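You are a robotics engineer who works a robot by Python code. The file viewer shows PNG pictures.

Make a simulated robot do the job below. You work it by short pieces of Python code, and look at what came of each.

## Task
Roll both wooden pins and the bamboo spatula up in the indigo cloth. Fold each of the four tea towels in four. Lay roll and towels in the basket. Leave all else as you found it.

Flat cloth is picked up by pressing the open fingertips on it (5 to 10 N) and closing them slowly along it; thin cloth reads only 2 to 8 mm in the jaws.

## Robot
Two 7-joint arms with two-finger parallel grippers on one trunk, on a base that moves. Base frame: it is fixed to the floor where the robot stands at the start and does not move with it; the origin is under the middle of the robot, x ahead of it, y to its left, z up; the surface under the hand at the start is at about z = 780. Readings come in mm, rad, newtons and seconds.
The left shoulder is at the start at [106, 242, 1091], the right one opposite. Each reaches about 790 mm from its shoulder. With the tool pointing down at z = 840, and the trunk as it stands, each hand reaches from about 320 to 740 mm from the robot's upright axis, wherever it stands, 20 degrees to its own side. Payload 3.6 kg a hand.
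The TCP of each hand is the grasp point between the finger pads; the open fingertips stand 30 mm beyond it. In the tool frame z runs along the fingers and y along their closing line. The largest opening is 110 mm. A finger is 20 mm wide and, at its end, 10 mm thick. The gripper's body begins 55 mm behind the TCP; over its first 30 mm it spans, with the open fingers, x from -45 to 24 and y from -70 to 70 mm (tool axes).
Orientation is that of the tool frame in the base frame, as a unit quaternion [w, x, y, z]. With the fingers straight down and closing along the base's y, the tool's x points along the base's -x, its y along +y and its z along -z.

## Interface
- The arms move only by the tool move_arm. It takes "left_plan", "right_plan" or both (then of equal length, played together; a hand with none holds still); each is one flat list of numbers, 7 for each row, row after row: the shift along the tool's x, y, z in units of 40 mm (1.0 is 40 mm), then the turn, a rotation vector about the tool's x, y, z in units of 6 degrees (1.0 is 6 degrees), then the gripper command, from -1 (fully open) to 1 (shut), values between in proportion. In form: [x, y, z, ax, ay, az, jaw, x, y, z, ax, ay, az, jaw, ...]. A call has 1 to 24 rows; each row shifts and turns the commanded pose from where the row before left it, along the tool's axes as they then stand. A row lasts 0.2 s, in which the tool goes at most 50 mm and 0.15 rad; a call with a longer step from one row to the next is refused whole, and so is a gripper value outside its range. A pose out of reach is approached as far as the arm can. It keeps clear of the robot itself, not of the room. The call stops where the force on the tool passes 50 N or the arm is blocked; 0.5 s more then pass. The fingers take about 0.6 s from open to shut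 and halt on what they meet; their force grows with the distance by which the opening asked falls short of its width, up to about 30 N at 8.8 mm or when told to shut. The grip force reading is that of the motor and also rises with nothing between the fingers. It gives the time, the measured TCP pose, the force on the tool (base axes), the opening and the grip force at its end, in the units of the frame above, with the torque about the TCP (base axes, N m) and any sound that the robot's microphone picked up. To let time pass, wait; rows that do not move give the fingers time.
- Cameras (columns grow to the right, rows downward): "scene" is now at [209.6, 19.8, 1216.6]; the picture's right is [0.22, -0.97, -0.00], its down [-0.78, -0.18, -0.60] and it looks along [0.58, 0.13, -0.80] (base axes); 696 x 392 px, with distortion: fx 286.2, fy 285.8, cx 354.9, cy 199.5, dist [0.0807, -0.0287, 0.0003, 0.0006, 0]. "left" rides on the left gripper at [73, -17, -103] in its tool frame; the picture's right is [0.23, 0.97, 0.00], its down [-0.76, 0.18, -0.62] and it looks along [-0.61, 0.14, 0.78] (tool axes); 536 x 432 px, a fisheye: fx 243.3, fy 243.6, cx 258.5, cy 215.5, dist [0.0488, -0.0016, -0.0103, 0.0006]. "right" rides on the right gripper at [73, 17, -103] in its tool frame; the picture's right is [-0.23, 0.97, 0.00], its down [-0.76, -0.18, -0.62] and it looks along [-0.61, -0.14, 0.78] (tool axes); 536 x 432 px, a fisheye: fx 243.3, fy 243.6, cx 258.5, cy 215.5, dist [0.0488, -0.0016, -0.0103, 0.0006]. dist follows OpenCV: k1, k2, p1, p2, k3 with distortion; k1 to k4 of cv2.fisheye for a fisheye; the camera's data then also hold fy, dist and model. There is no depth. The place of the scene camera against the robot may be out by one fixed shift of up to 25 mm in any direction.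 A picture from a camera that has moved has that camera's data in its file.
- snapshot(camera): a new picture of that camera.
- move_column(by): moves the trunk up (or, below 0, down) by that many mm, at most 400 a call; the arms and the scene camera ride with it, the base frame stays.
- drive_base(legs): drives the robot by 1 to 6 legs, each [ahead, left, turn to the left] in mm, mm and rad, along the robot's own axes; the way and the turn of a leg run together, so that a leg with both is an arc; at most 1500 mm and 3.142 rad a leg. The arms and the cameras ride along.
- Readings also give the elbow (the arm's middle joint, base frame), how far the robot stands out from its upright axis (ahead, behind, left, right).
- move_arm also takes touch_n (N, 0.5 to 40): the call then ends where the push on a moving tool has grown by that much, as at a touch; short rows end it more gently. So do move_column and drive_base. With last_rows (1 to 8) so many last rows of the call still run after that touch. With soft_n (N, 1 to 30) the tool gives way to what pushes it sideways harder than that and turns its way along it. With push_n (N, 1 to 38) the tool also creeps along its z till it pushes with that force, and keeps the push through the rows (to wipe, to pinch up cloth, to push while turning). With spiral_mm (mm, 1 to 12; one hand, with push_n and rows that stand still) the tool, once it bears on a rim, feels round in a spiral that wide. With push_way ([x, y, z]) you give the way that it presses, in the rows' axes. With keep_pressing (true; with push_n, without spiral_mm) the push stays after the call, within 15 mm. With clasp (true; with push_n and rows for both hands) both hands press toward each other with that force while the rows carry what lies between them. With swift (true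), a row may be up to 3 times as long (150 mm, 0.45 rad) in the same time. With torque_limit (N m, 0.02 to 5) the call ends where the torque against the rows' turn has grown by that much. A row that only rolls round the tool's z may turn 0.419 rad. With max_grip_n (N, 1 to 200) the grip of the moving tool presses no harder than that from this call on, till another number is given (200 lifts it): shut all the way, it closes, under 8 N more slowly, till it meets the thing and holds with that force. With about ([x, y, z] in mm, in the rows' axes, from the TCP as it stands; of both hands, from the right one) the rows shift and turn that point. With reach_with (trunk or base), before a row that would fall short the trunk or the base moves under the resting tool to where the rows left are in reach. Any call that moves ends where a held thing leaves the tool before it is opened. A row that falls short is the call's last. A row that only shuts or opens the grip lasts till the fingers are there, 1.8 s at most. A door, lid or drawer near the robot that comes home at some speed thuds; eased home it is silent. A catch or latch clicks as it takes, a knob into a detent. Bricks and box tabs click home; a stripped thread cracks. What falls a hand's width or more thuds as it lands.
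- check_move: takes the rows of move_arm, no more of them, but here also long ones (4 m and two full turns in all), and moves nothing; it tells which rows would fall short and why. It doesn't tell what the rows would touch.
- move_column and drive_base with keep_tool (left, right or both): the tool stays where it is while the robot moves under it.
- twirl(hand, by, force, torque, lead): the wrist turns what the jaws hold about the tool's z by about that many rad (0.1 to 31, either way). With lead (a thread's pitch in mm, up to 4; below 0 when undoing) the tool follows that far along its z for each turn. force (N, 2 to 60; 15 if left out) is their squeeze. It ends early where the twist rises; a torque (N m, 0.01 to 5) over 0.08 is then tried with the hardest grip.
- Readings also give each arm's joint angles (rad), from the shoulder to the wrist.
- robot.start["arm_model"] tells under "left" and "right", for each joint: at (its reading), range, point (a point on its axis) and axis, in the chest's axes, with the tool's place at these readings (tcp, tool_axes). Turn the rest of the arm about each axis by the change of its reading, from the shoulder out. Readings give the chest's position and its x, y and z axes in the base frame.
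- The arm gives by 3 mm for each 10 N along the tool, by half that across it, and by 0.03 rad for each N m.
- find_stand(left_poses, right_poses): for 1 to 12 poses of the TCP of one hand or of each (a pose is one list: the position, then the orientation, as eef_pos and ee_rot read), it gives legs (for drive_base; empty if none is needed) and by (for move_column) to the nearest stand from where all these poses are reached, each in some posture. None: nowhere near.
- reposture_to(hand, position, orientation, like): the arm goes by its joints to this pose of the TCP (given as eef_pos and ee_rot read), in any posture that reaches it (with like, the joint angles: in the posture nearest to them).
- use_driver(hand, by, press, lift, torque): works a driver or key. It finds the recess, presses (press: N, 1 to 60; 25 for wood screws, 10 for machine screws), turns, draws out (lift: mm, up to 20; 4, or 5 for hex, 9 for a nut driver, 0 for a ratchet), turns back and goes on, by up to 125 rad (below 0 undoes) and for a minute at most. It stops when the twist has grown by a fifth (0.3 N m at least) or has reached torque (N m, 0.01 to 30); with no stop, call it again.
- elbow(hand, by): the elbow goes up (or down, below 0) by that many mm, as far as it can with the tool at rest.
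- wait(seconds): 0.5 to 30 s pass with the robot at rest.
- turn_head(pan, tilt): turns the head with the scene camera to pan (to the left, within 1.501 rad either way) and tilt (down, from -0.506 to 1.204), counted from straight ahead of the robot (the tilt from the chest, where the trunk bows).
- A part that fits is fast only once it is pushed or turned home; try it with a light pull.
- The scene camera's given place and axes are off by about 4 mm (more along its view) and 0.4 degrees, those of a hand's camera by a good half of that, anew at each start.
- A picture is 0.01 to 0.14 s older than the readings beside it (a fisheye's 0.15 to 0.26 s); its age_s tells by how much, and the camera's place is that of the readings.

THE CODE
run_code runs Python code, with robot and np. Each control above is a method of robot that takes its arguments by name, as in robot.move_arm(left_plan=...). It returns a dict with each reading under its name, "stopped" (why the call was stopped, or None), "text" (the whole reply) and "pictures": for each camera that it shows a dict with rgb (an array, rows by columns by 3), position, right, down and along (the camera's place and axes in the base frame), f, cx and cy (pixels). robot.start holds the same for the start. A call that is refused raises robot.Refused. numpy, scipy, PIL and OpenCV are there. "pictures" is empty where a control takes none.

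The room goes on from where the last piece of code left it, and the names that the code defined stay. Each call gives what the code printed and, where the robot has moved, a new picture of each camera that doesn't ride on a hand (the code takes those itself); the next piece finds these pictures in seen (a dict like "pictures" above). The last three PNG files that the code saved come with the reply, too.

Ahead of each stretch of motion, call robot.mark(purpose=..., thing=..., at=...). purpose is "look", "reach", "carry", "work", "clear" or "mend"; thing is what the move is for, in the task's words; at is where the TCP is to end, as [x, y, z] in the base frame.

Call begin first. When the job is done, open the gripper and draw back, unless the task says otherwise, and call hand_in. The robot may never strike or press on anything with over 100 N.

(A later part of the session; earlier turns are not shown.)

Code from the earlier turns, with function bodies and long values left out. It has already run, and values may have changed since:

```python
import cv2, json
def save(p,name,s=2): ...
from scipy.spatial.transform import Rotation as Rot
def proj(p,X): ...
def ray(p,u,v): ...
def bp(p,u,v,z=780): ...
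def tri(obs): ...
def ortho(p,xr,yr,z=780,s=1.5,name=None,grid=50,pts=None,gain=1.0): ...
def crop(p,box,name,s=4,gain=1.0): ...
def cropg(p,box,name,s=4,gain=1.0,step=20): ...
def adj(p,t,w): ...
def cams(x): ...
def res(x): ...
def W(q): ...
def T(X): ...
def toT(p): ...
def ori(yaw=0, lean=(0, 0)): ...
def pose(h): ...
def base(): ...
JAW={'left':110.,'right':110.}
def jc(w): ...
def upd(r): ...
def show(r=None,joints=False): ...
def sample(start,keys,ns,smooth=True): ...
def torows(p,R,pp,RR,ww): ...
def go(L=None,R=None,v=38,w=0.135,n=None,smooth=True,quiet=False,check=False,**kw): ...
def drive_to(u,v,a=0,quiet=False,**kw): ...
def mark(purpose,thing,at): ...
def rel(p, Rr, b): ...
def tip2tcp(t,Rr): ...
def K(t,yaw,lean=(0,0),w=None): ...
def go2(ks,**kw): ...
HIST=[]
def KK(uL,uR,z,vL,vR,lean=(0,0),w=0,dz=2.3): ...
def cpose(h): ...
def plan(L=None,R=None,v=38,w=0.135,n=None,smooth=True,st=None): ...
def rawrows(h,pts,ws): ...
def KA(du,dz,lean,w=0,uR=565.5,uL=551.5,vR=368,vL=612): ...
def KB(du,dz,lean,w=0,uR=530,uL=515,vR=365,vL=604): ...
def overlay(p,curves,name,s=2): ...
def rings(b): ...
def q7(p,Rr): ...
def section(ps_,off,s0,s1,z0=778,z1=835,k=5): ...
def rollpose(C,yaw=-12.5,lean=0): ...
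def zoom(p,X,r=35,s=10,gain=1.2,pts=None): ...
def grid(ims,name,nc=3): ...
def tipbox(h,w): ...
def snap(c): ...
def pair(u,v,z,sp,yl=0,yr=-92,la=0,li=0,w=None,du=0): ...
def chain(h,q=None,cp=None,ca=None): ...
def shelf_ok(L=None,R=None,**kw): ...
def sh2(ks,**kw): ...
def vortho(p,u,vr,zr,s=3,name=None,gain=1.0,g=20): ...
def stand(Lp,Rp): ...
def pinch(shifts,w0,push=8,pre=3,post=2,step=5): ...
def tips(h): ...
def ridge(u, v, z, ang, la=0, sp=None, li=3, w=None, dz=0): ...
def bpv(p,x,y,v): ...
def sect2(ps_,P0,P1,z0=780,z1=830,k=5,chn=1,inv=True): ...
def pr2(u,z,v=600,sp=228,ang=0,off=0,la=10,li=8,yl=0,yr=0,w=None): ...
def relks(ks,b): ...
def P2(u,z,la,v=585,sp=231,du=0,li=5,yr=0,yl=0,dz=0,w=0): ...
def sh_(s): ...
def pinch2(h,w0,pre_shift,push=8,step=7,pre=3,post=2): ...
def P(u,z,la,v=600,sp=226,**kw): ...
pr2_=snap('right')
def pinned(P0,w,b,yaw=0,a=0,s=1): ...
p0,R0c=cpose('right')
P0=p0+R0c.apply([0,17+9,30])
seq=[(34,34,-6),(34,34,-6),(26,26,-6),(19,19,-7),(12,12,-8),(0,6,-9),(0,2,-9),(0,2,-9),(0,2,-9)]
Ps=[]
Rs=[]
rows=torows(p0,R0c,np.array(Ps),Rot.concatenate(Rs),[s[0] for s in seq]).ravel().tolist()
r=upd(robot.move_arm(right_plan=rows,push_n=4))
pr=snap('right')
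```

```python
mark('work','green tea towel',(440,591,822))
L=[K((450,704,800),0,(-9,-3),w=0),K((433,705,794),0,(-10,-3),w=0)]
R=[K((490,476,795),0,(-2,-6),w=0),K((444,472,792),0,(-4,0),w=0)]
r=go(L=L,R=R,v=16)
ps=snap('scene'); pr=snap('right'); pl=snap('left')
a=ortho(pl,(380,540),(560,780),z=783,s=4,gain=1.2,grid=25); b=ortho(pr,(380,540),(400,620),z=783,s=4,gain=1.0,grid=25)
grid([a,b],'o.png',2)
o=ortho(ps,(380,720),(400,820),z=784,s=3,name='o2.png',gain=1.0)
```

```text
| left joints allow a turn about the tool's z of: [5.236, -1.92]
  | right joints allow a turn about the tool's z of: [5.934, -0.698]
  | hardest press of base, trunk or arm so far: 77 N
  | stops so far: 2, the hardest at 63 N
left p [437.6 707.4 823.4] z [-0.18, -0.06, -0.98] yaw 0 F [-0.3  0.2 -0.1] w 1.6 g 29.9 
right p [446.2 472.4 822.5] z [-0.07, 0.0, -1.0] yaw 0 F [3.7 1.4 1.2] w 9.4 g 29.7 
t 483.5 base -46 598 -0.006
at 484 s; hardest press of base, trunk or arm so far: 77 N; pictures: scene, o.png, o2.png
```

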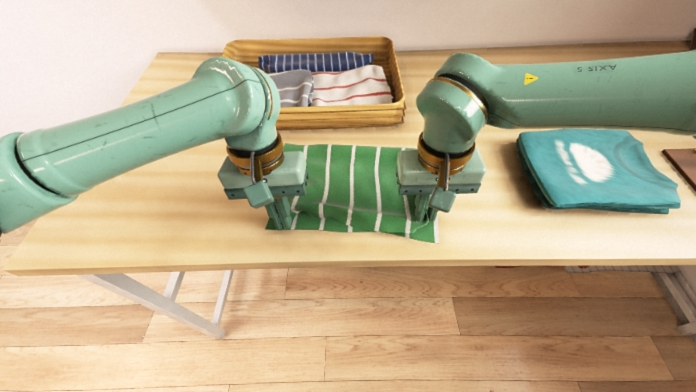

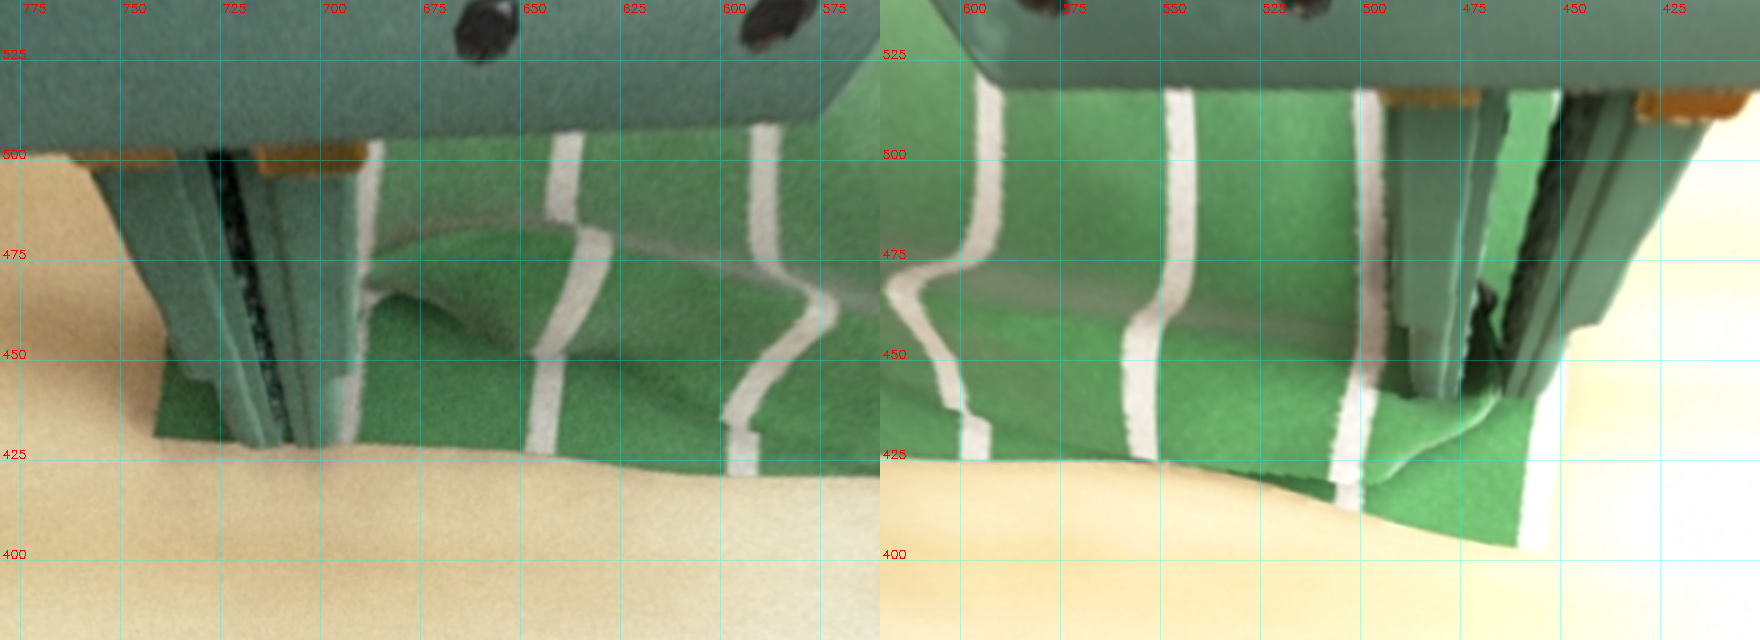

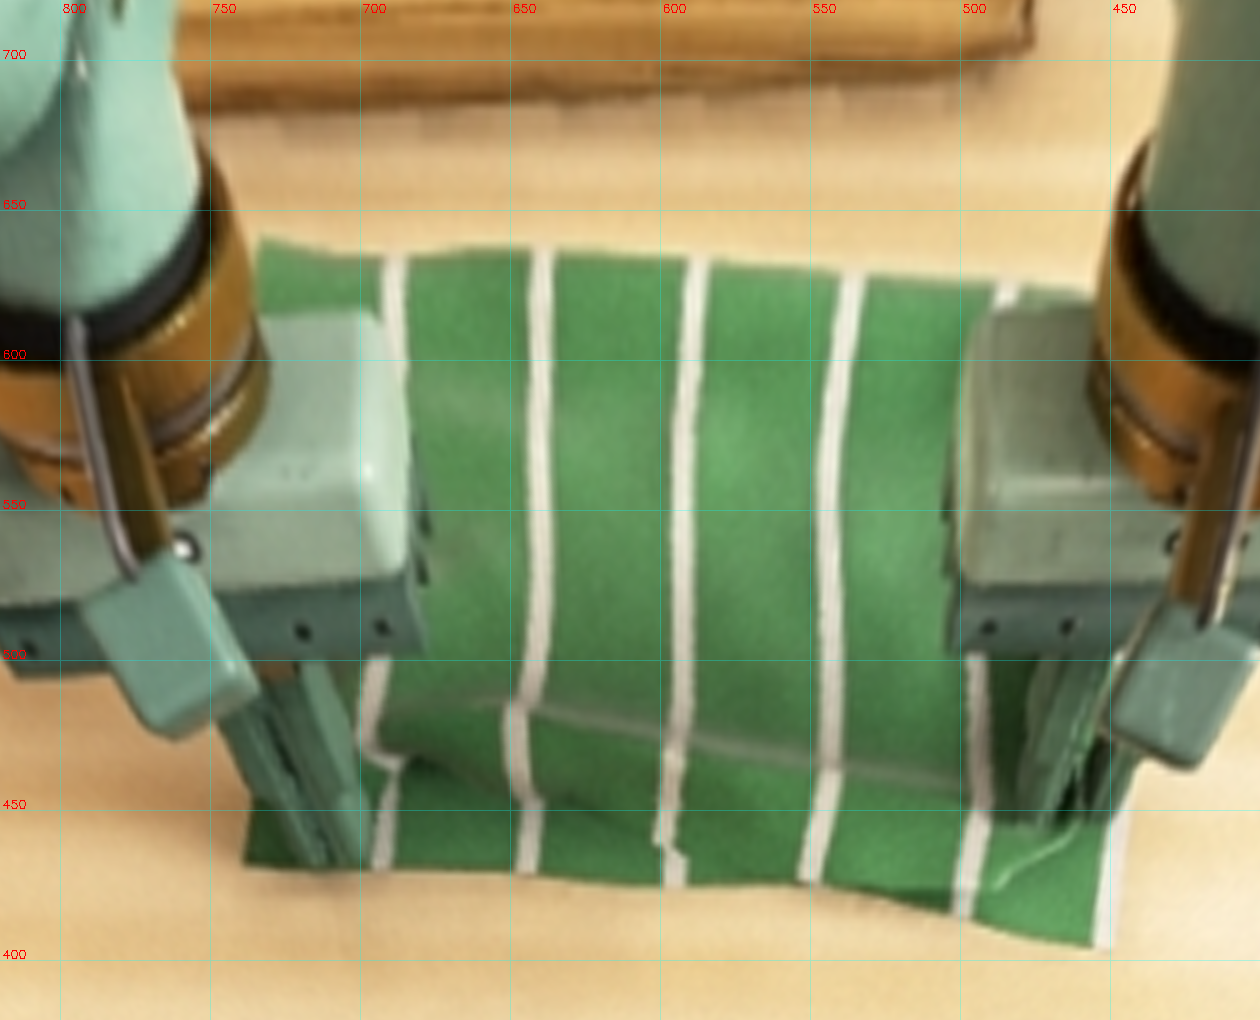

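```python
L=[K((421,708,793),0,(-12,-3),w=0),K((417,709,790),0,(-12,-3),w=0),K((417,712,791),0,(-12,-3),w=26),K((412,716,815),0,(-8,-2),w=40),K((395,712,865),0,(5,0),w=46)]
R=[K((437,468,790),0,(-5,0),w=0),K((434,466,787),0,(-5,0),w=0),K((434,462,788),0,(-5,0),w=30),K((430,458,815),0,(-4,1),w=42),K((425,455,862),0,(0,0),w=46)]
r=go(L=L,R=R,v=24,n=[2,1,3,None,None])
ps=snap('scene'); pr=snap('right'); pl=snap('left')
a=ortho(pl,(380,600),(560,780),z=783,s=4,gain=1.2,grid=25); b=ortho(pr,(380,600),(400,620),z=783,s=4,gain=1.0,grid=25)
grid([a,b],'o.png',2)
o=ortho(ps,(380,720),(400,820),z=784,s=3,name='o2.png',gain=1.0)
```

```text
| left joints allow a turn about the tool's z of: [5.585, -0.873]
  | right joints allow a turn about the tool's z of: [5.76, -0.698]
  | hardest press of base, trunk or arm so far: 77 N
  | stops so far: 2, the hardest at 63 N
left p [392.8 711.2 895.2] z [0.09, 0.0, -1.0] yaw -0 F [-0.3  0.  -0.2] w 46.8 g 0.0 
right p [424.8 455.4 892. ] z [-0.0, -0.0, -1.0] yaw -0 F [3.5 1.1 1.2] w 44.8 g 0.0 
t 488.0 base -46 598 -0.006
at 488 s; hardest press of base, trunk or arm so far: 77 N; pictures: scene, o.png, o2.png
```

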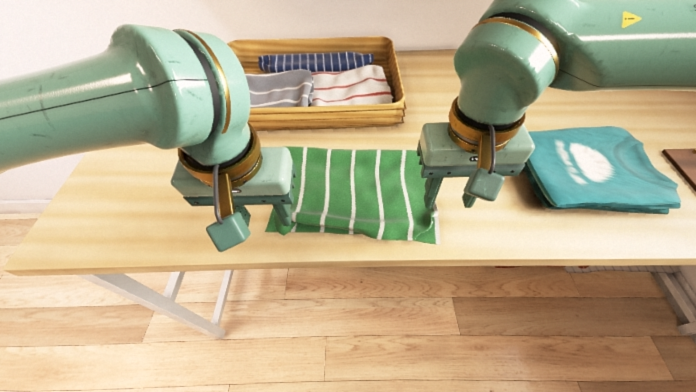

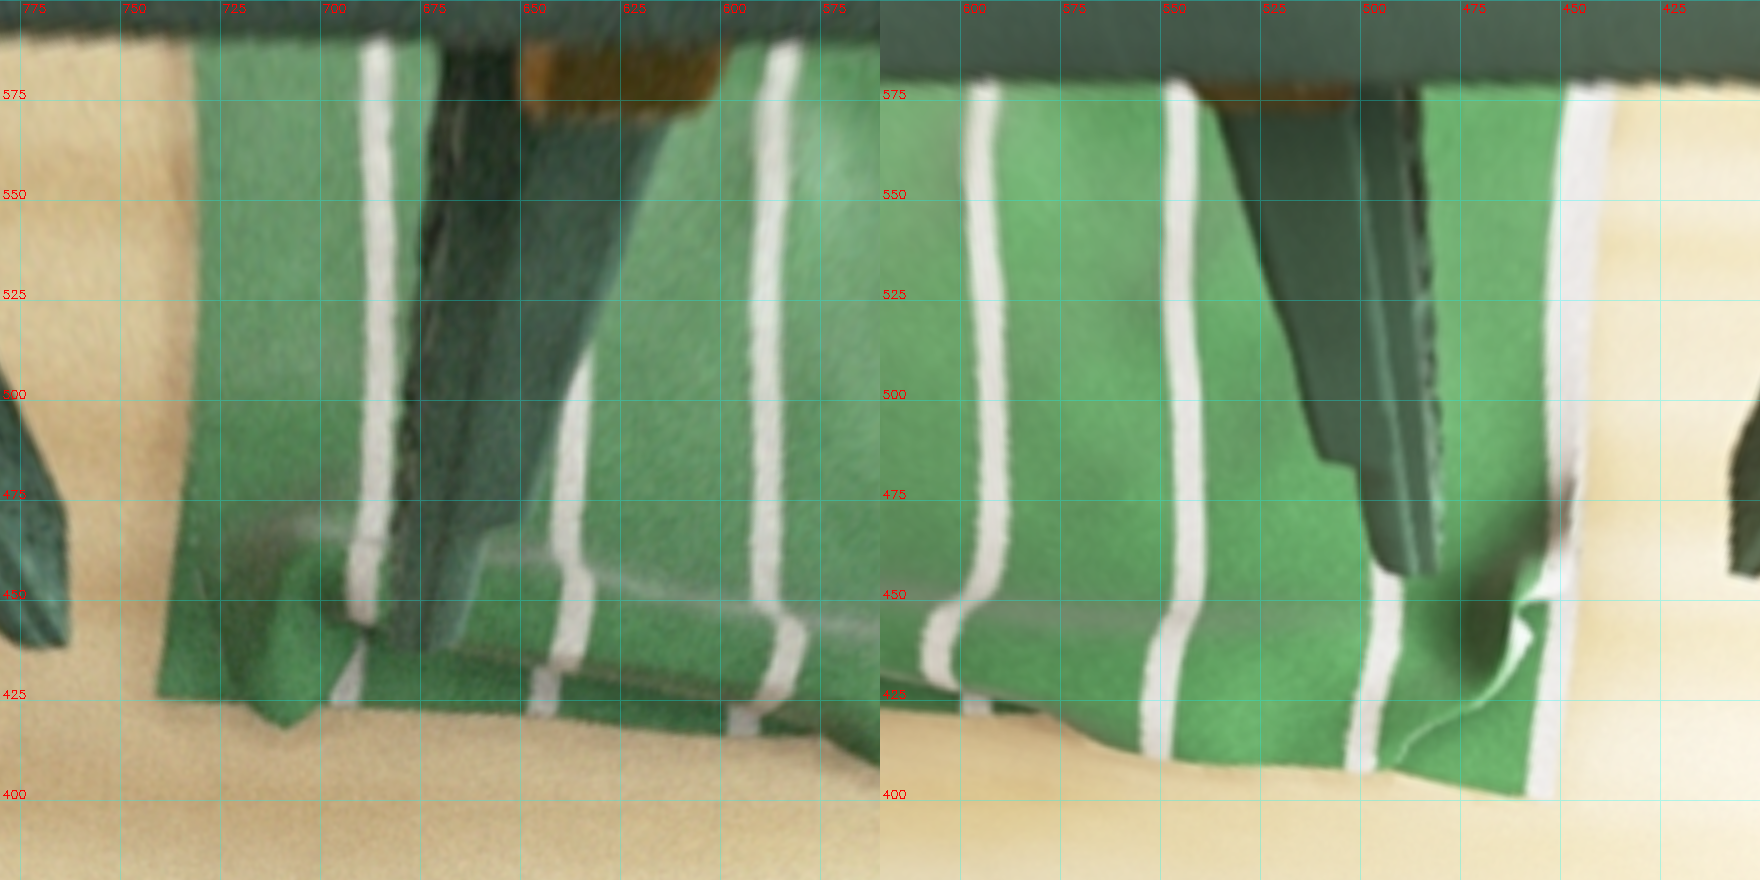

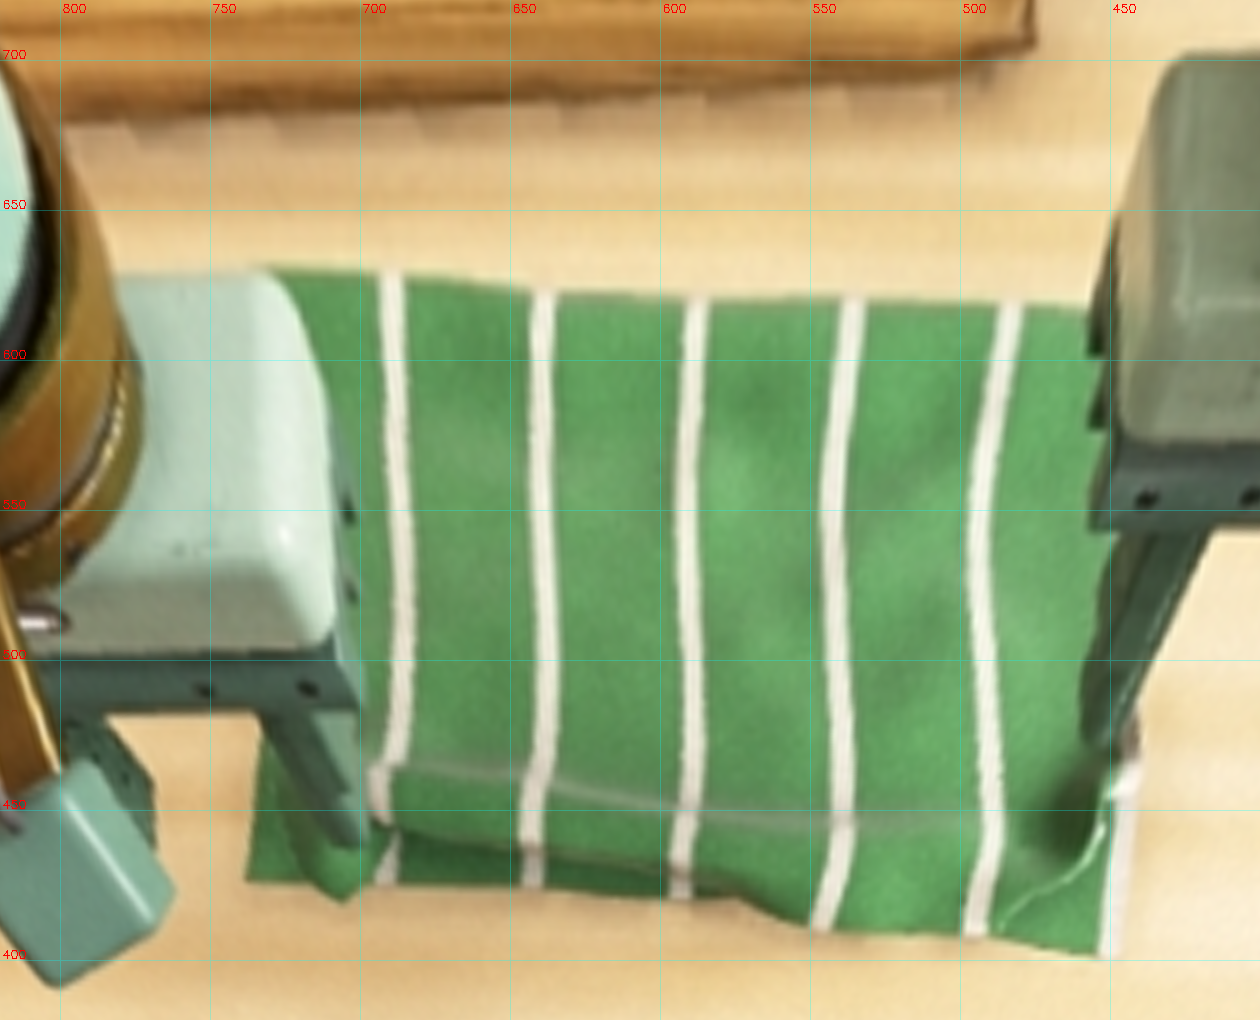

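```python
mark('reach','green tea towel',(429,594,818))
r=drive_to(42,597,0,quiet=True); print(base())
ya=-2
L=[K((425,640,845),-2,(8,0),w=46),K((408,595,800),ya,(10,0),w=46),K((412,594,790.5),ya,(10,0),w=46),K((429,594,790),ya,(10,0),w=46)]
R=[K((570,500,860),-2,(-2,0),w=46),K((596,575,842),ya,(-3,0),w=46),K((598,586,825),ya,(-3,0),w=46),K((598,588,815),ya,(-3,0),w=46)]
t=go(L=L,R=R,check=True)
assert 'every row is in reach' in t
r=go(L=L,R=R,v=30,n=[None,None,1,2])
ps=snap('scene'); pr=snap('right'); pl=snap('left')
a=ortho(pl,(380,540),(490,700),z=783,s=4,gain=1.2,grid=25); b=ortho(pr,(520,680),(490,700),z=783,s=4,gain=1.2,grid=25)
grid([a,b],'o.png',2)
```

```text
[ 44.8 595.4   0. ]
8 rows: every row is in reach
  | left joints allow a turn about the tool's z of: [5.76, -0.524]
  | right joints allow a turn about the tool's z of: [5.76, -0.524]
  | hardest press of base, trunk or arm so far: 77 N
  | stops so far: 2, the hardest at 63 N
left p [423.5 594.  818.9] z [0.18, 0.0, -0.98] yaw -2 F [-0.1  0.6 -0.1] w 43.8 g 0.0 
right p [598.7 587.8 845.3] z [-0.05, -0.0, -1.0] yaw -2 F [3.3 1.1 1. ] w 44.8 g 0.0 
t 493.0 base 45 595 0.003
at 493 s; hardest press of base, trunk or arm so far: 77 N; pictures: scene, o.png
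```

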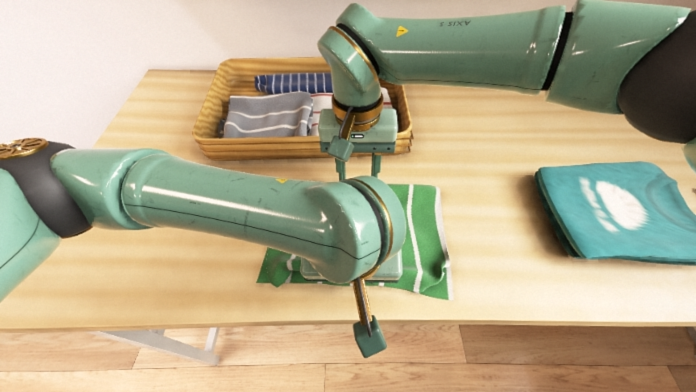

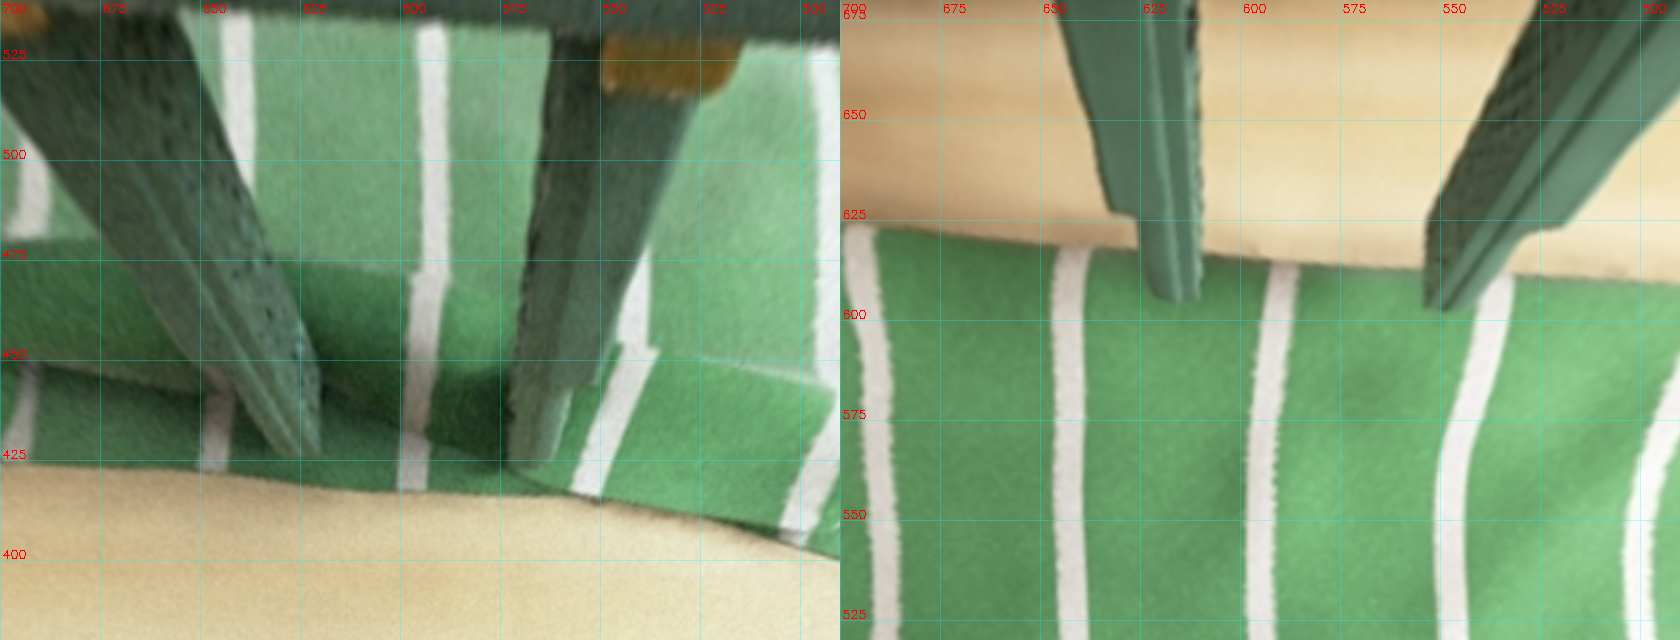

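```python
r=go(L=[K((426.5,594,787.5),-7,(11,0),w=46)],R=[K((598,589,788),-2,(-3,0),w=46)],v=14,quiet=True)
r=pinch({'left':[0,0,0],'right':[0,0,0]},46,push=8,step=7)
ps=snap('scene'); pr=snap('right'); pl=snap('left')
a=ortho(pl,(380,540),(490,700),z=783,s=4,gain=1.3,grid=25); b=ortho(pr,(520,680),(490,700),z=783,s=4,gain=1.2,grid=25)
grid([a,b],'o.png',2)
```

```text
| left joints allow a turn about the tool's z of: [5.585, -0.524]
  | right joints allow a turn about the tool's z of: [5.76, -0.524]
  | hardest press of base, trunk or arm so far: 77 N
  | stops so far: 2, the hardest at 63 N
left p [421.  593.2 814. ] z [0.2, -0.01, -0.98] yaw -7 F [ 1.6 -0.8  7.4] w 4.0 g 5.0 
right p [598.9 590.  812.4] z [-0.05, 0.0, -1.0] yaw -2 F [ 1.8 -0.2  9.1] w 2.8 g 4.1 
t 502.0 base 45 595 0.003
at 502 s; hardest press of base, trunk or arm so far: 77 N; pictures: scene, o.png
```

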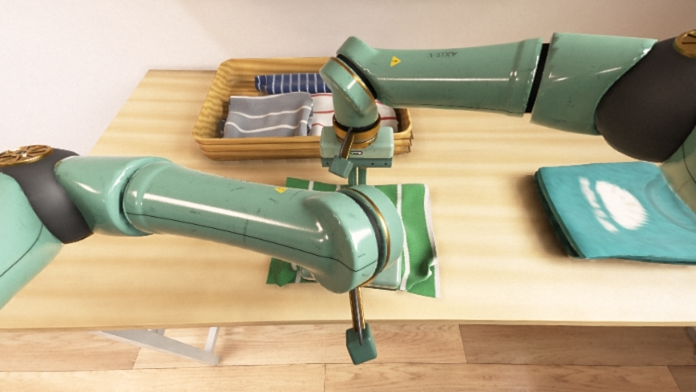

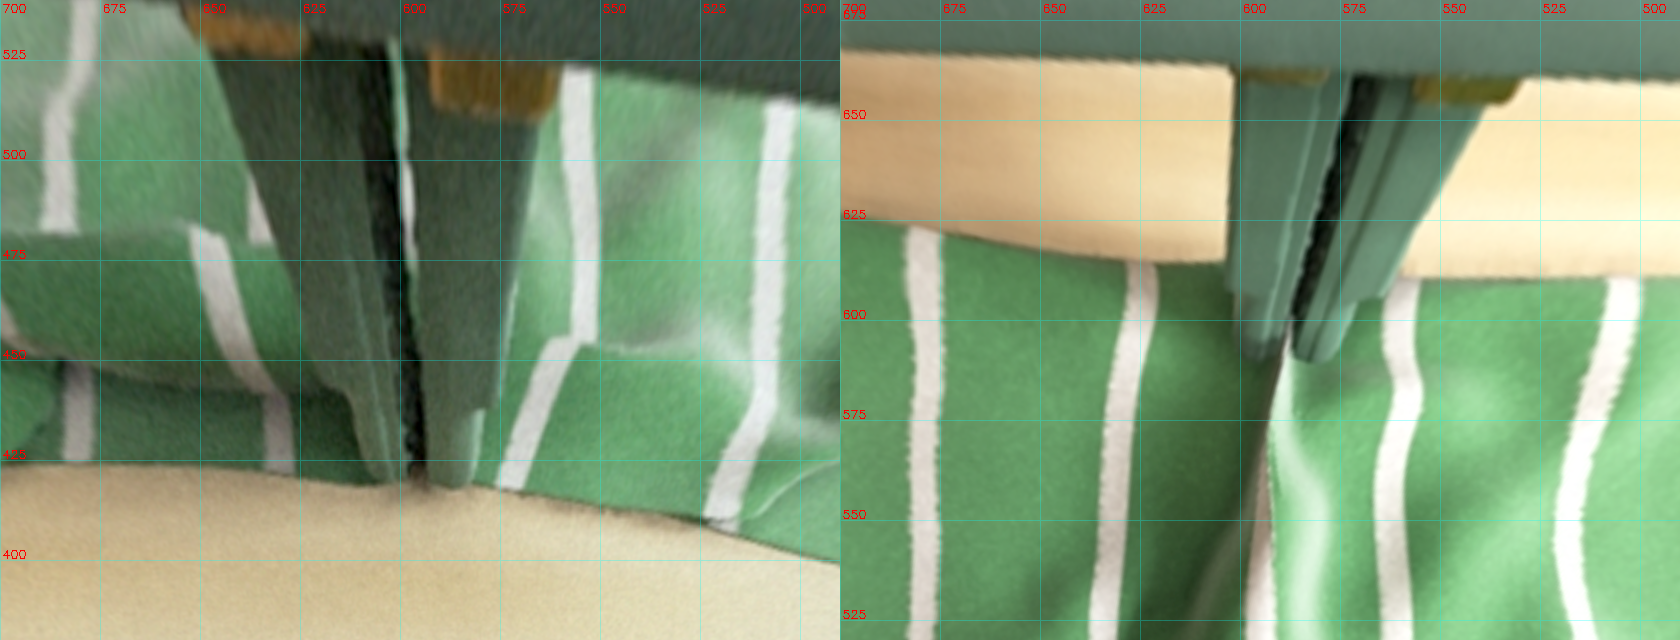

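```python
tl,tr=tips('left'),tips('right'); D=float(np.linalg.norm((tr-tl)[:2])); print(tl,tr,D)
mark('work','green tea towel',(512,592,980))
ks=[ridge(512,592,815,-3,0,sp=D,li=6,w=0),ridge(509,592,870,-16,4,sp=D+1,li=4,w=0),ridge(506,592,930,-50,12,sp=D+1,w=0),ridge(512,592,954,-87,23,sp=D+1,w=0)]
print(sh2(ks)); t=go2(ks,check=True)
assert 'every row is in reach' in t
r=go2(ks,v=30)
ps=snap('scene'); pr=snap('right'); pl=snap('left')
save(ps,'s.png',2)
grid([cv2.resize(pl['rgb'],None,fx=1.6,fy=1.6,interpolation=cv2.INTER_CUBIC),cv2.resize(pr['rgb'],None,fx=1.6,fy=1.6,interpolation=cv2.INTER_CUBIC)],'h.png',2)
```

```text
[427.5 592.8 781.5] [597.2 590.  778.3] 169.7405912343587
108
13 rows: every row is in reach
  | left joints allow a turn about the tool's z of: [4.189, -2.269]
  | right joints allow a turn about the tool's z of: [4.014, -2.618]
  | hardest press of base, trunk or arm so far: 77 N
  | stops so far: 2, the hardest at 63 N
left p [497.2 678.1 980.2] z [0.39, -0.05, -0.92] yaw -87 F [-0.4 -0.5 -0.4] w 3.4 g 3.3 
right p [506.8 504.7 982.1] z [0.38, 0.05, -0.92] yaw -87 F [-0.1  0.4  0.1] w 2.6 g 3.6 
t 505.3 base 45 595 0.003
at 506 s; hardest press of base, trunk or arm so far: 77 N; pictures: scene, s.png, h.png
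```

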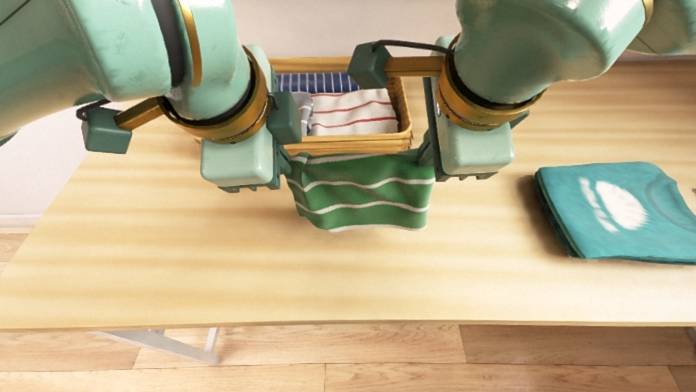

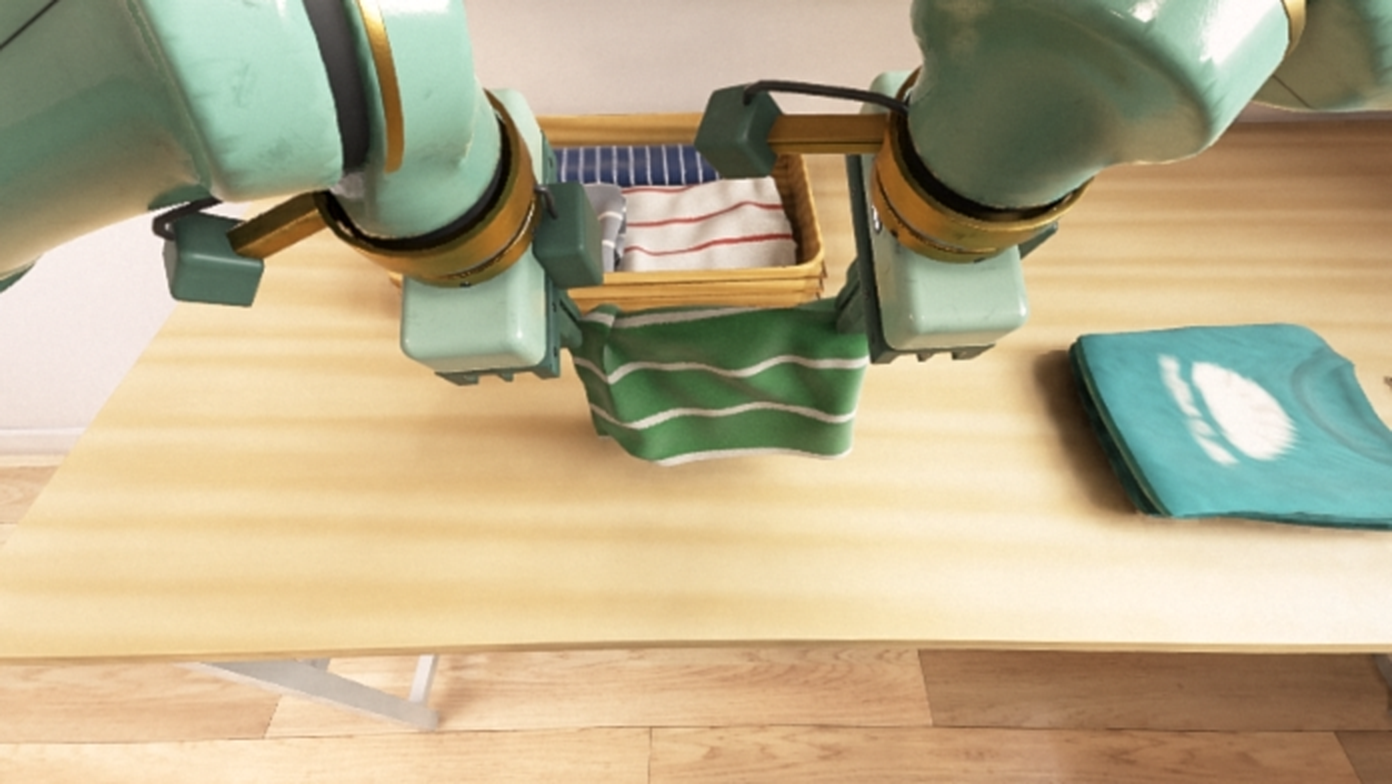

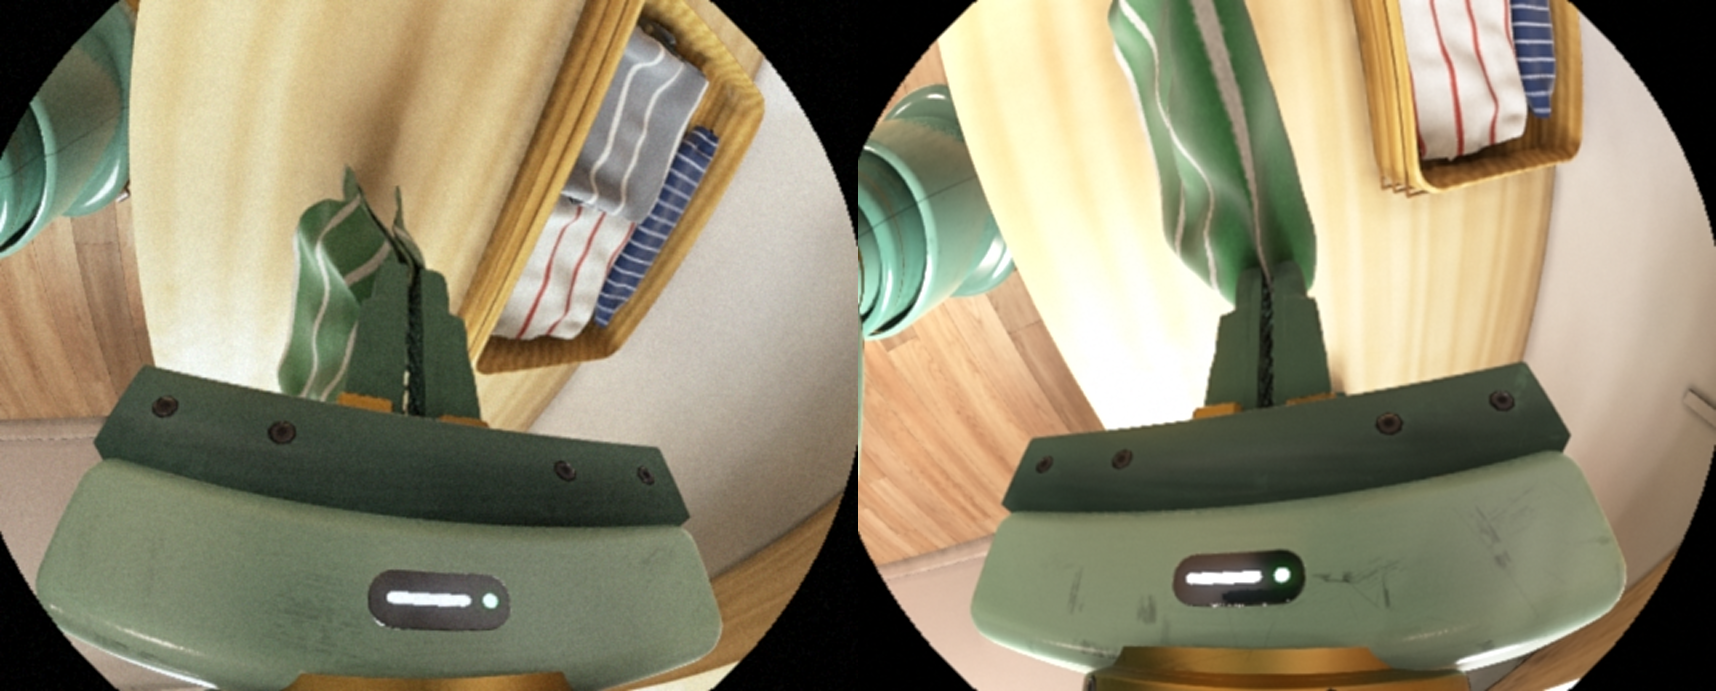

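```python
mark('carry','green tea towel',(842,596,856))
r=drive_to(164,598,0,quiet=True); print(base(),tips('left'),tips('right'))
V=595; D=D+1
ks=[ridge(675,V,934,-87,24,sp=D,w=0),ridge(730,V,922,-87,23,sp=D,w=0),ridge(786,V,890,-87,17,sp=D,w=0),ridge(825,V,850,-87,9,sp=D,w=0),ridge(842,V,828,-87,4,sp=D,w=0,dz=2)]
print(sh2(ks)); t=go2(ks,check=True)
assert 'every row is in reach' in t
r=go2(ks,v=28)
ps=snap('scene'); pr=snap('right'); pl=snap('left')
save(ps,'s.png',2)
a=ortho(pl,(640,1000),(440,800),z=805,s=2.5,gain=1.0);b=ortho(pr,(640,1000),(440,800),z=805,s=2.5,gain=1.0)
grid([a,b],'o2.png',2)
```

```text
[163.  600.4   0. ] [630.6 677.  952.9] [638.8 505.8 954.7]
43
9 rows: every row is in reach
  | left joints allow a turn about the tool's z of: [2.793, -3.142]
  | right joints allow a turn about the tool's z of: [4.712, -1.396]
  | hardest press of base, trunk or arm so far: 77 N
  | stops so far: 2, the hardest at 63 N
left p [835.3 682.3 858.8] z [0.07, -0.05, -1.0] yaw -87 F [-0.6 -0.5 -0.4] w 3.4 g 4.1 
right p [844.1 509.1 857.3] z [0.07, 0.06, -1.0] yaw -87 F [-0.3  0.7  0. ] w 2.6 g 3.4 
t 511.7 base 163 600 0.001
at 512 s; hardest press of base, trunk or arm so far: 77 N; pictures: scene, s.png, o2.png
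```

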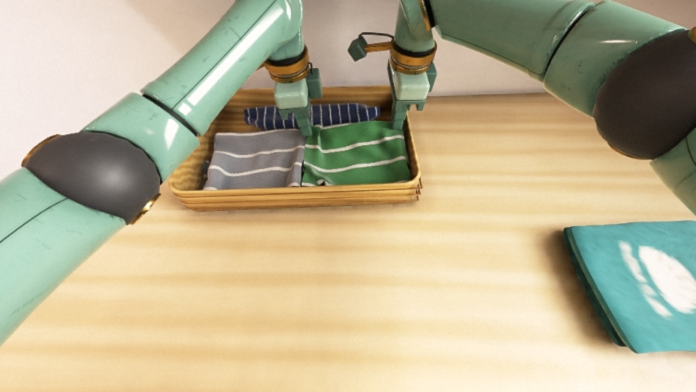

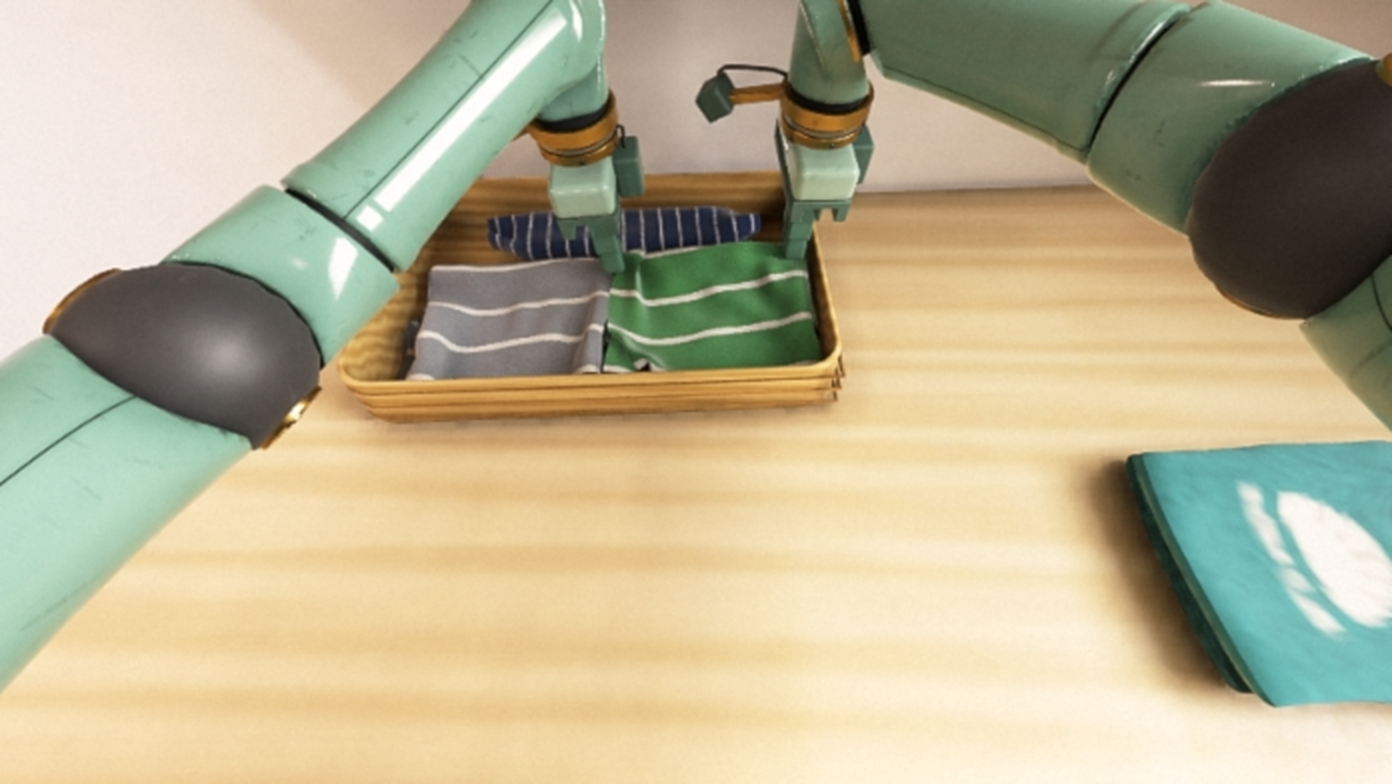

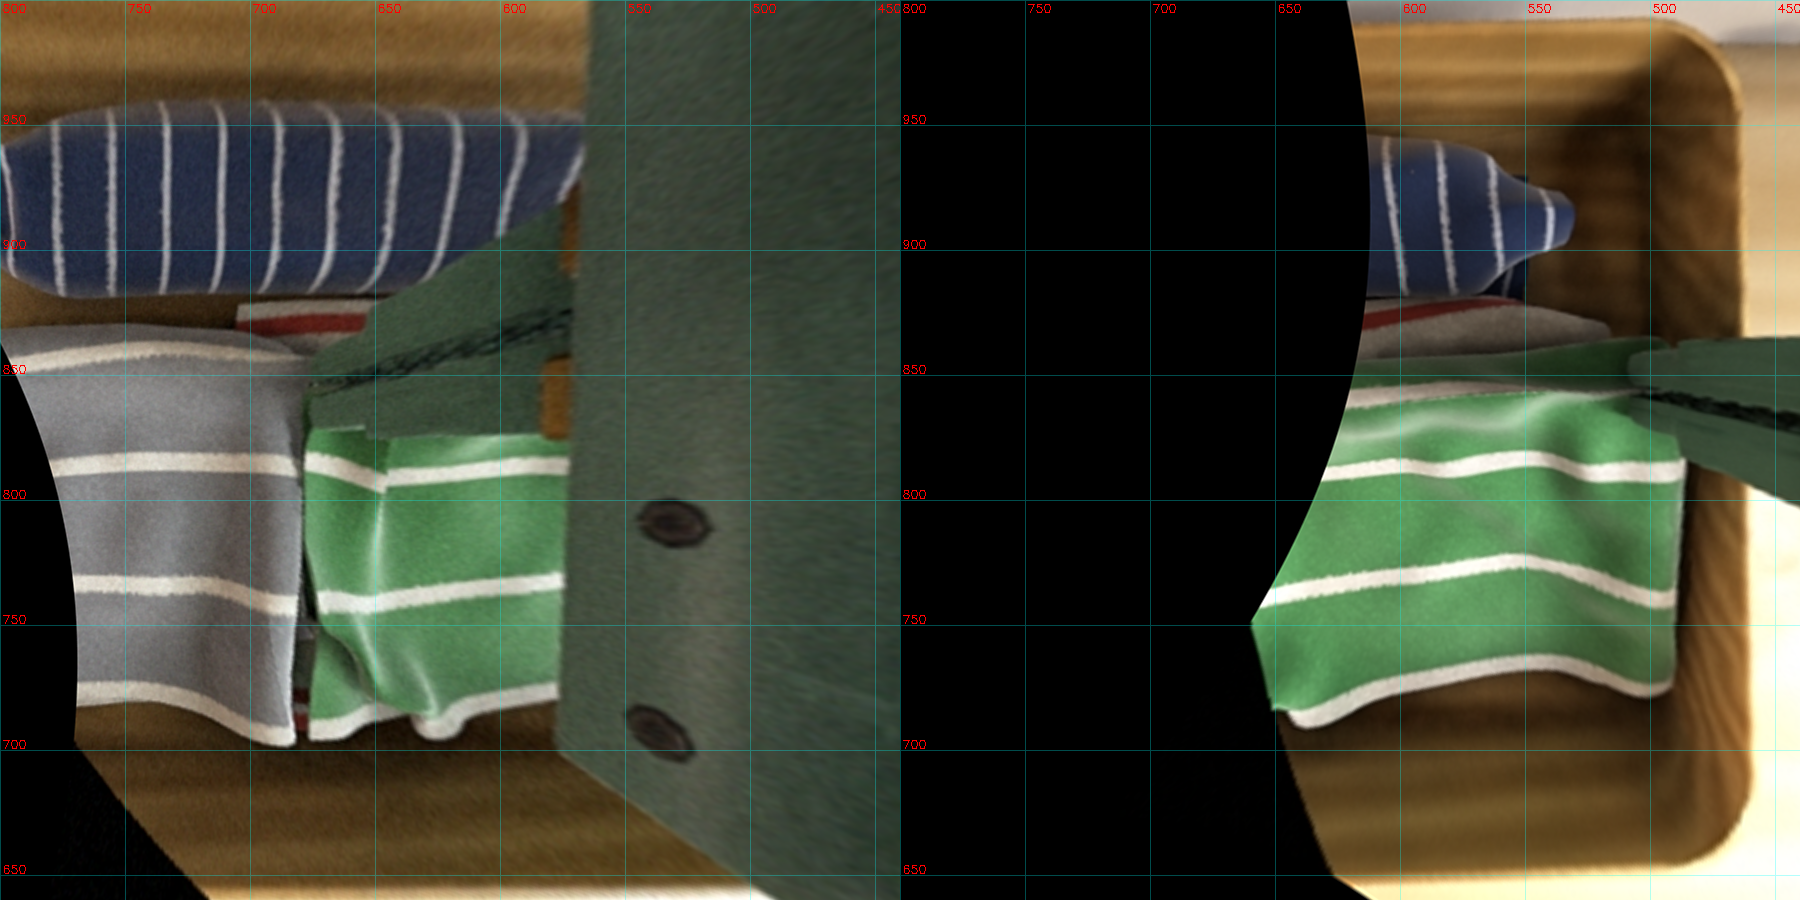

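```python
idx=[i for i,(c,t,p) in enumerate(HIST) if c=='right' and (386<t<389 or 446<t<465 or 367<t<369)]
for i in idx: print(i,round(HIST[i][1],1),np.round(HIST[i][2]['position']))
def wortho(p,v,ur,zr,s=1.0,gain=1.3,g=100):
    zs=np.arange(zr[1],zr[0],-1/s); us=np.arange(ur[1],ur[0],-1/s); U,Z=np.meshgrid(us,zs)
    uv=proj(p,np.stack([U,np.full_like(U,v),Z],-1)).astype(np.float32); im=cv2.remap(p['rgb'],uv[...,0],uv[...,1],cv2.INTER_CUBIC)
    im=np.ascontiguousarray((255*(im/255.)**(1/gain)).astype(np.uint8))
    for z in range(int(zr[0])//g*g+g,int(zr[1]),g): k=int((zr[1]-z)*s); cv2.line(im,(0,k),(12,k),(255,0,0),1); cv2.putText(im,str(z),(14,k+4),0,0.4,(255,0,0),1)
    for y in range(int(ur[0])//g*g+g,int(ur[1]),g): k=int((ur[1]-y)*s); cv2.line(im,(k,0),(k,12),(255,0,0),1); cv2.putText(im,str(y),(k-10,24),0,0.4,(255,0,0),1)
    return im
i463=[i for i in idx if 463<HIST[i][1]<464][0]; i387=[i for i in idx if 387<HIST[i][1]<388][0]; i447=[i for i in idx if 447<HIST[i][1]<448.5][0]
grid([wortho(HIST[i][2],-660,(100,1050),(700,1500),s=0.9) for i in (i463,i387,i447,idx[0])],'w.png',2)
```

```text
142 368.0 [ 536.   -2. 1135.]
159 387.5 [ 431.    7. 1325.]
204 447.7 [ 688. -203. 1002.]
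207 449.4 [ 702. -265.  978.]
209 453.6 [ 701. -265.  978.]
211 455.1 [ 714. -220.  965.]
213 456.4 [ 722. -235.  919.]
214 458.9 [ 720. -232.  914.]
216 463.2 [ 435. -205. 1328.]
at 512 s; hardest press of base, trunk or arm so far: 77 N; pictures: w.png
```

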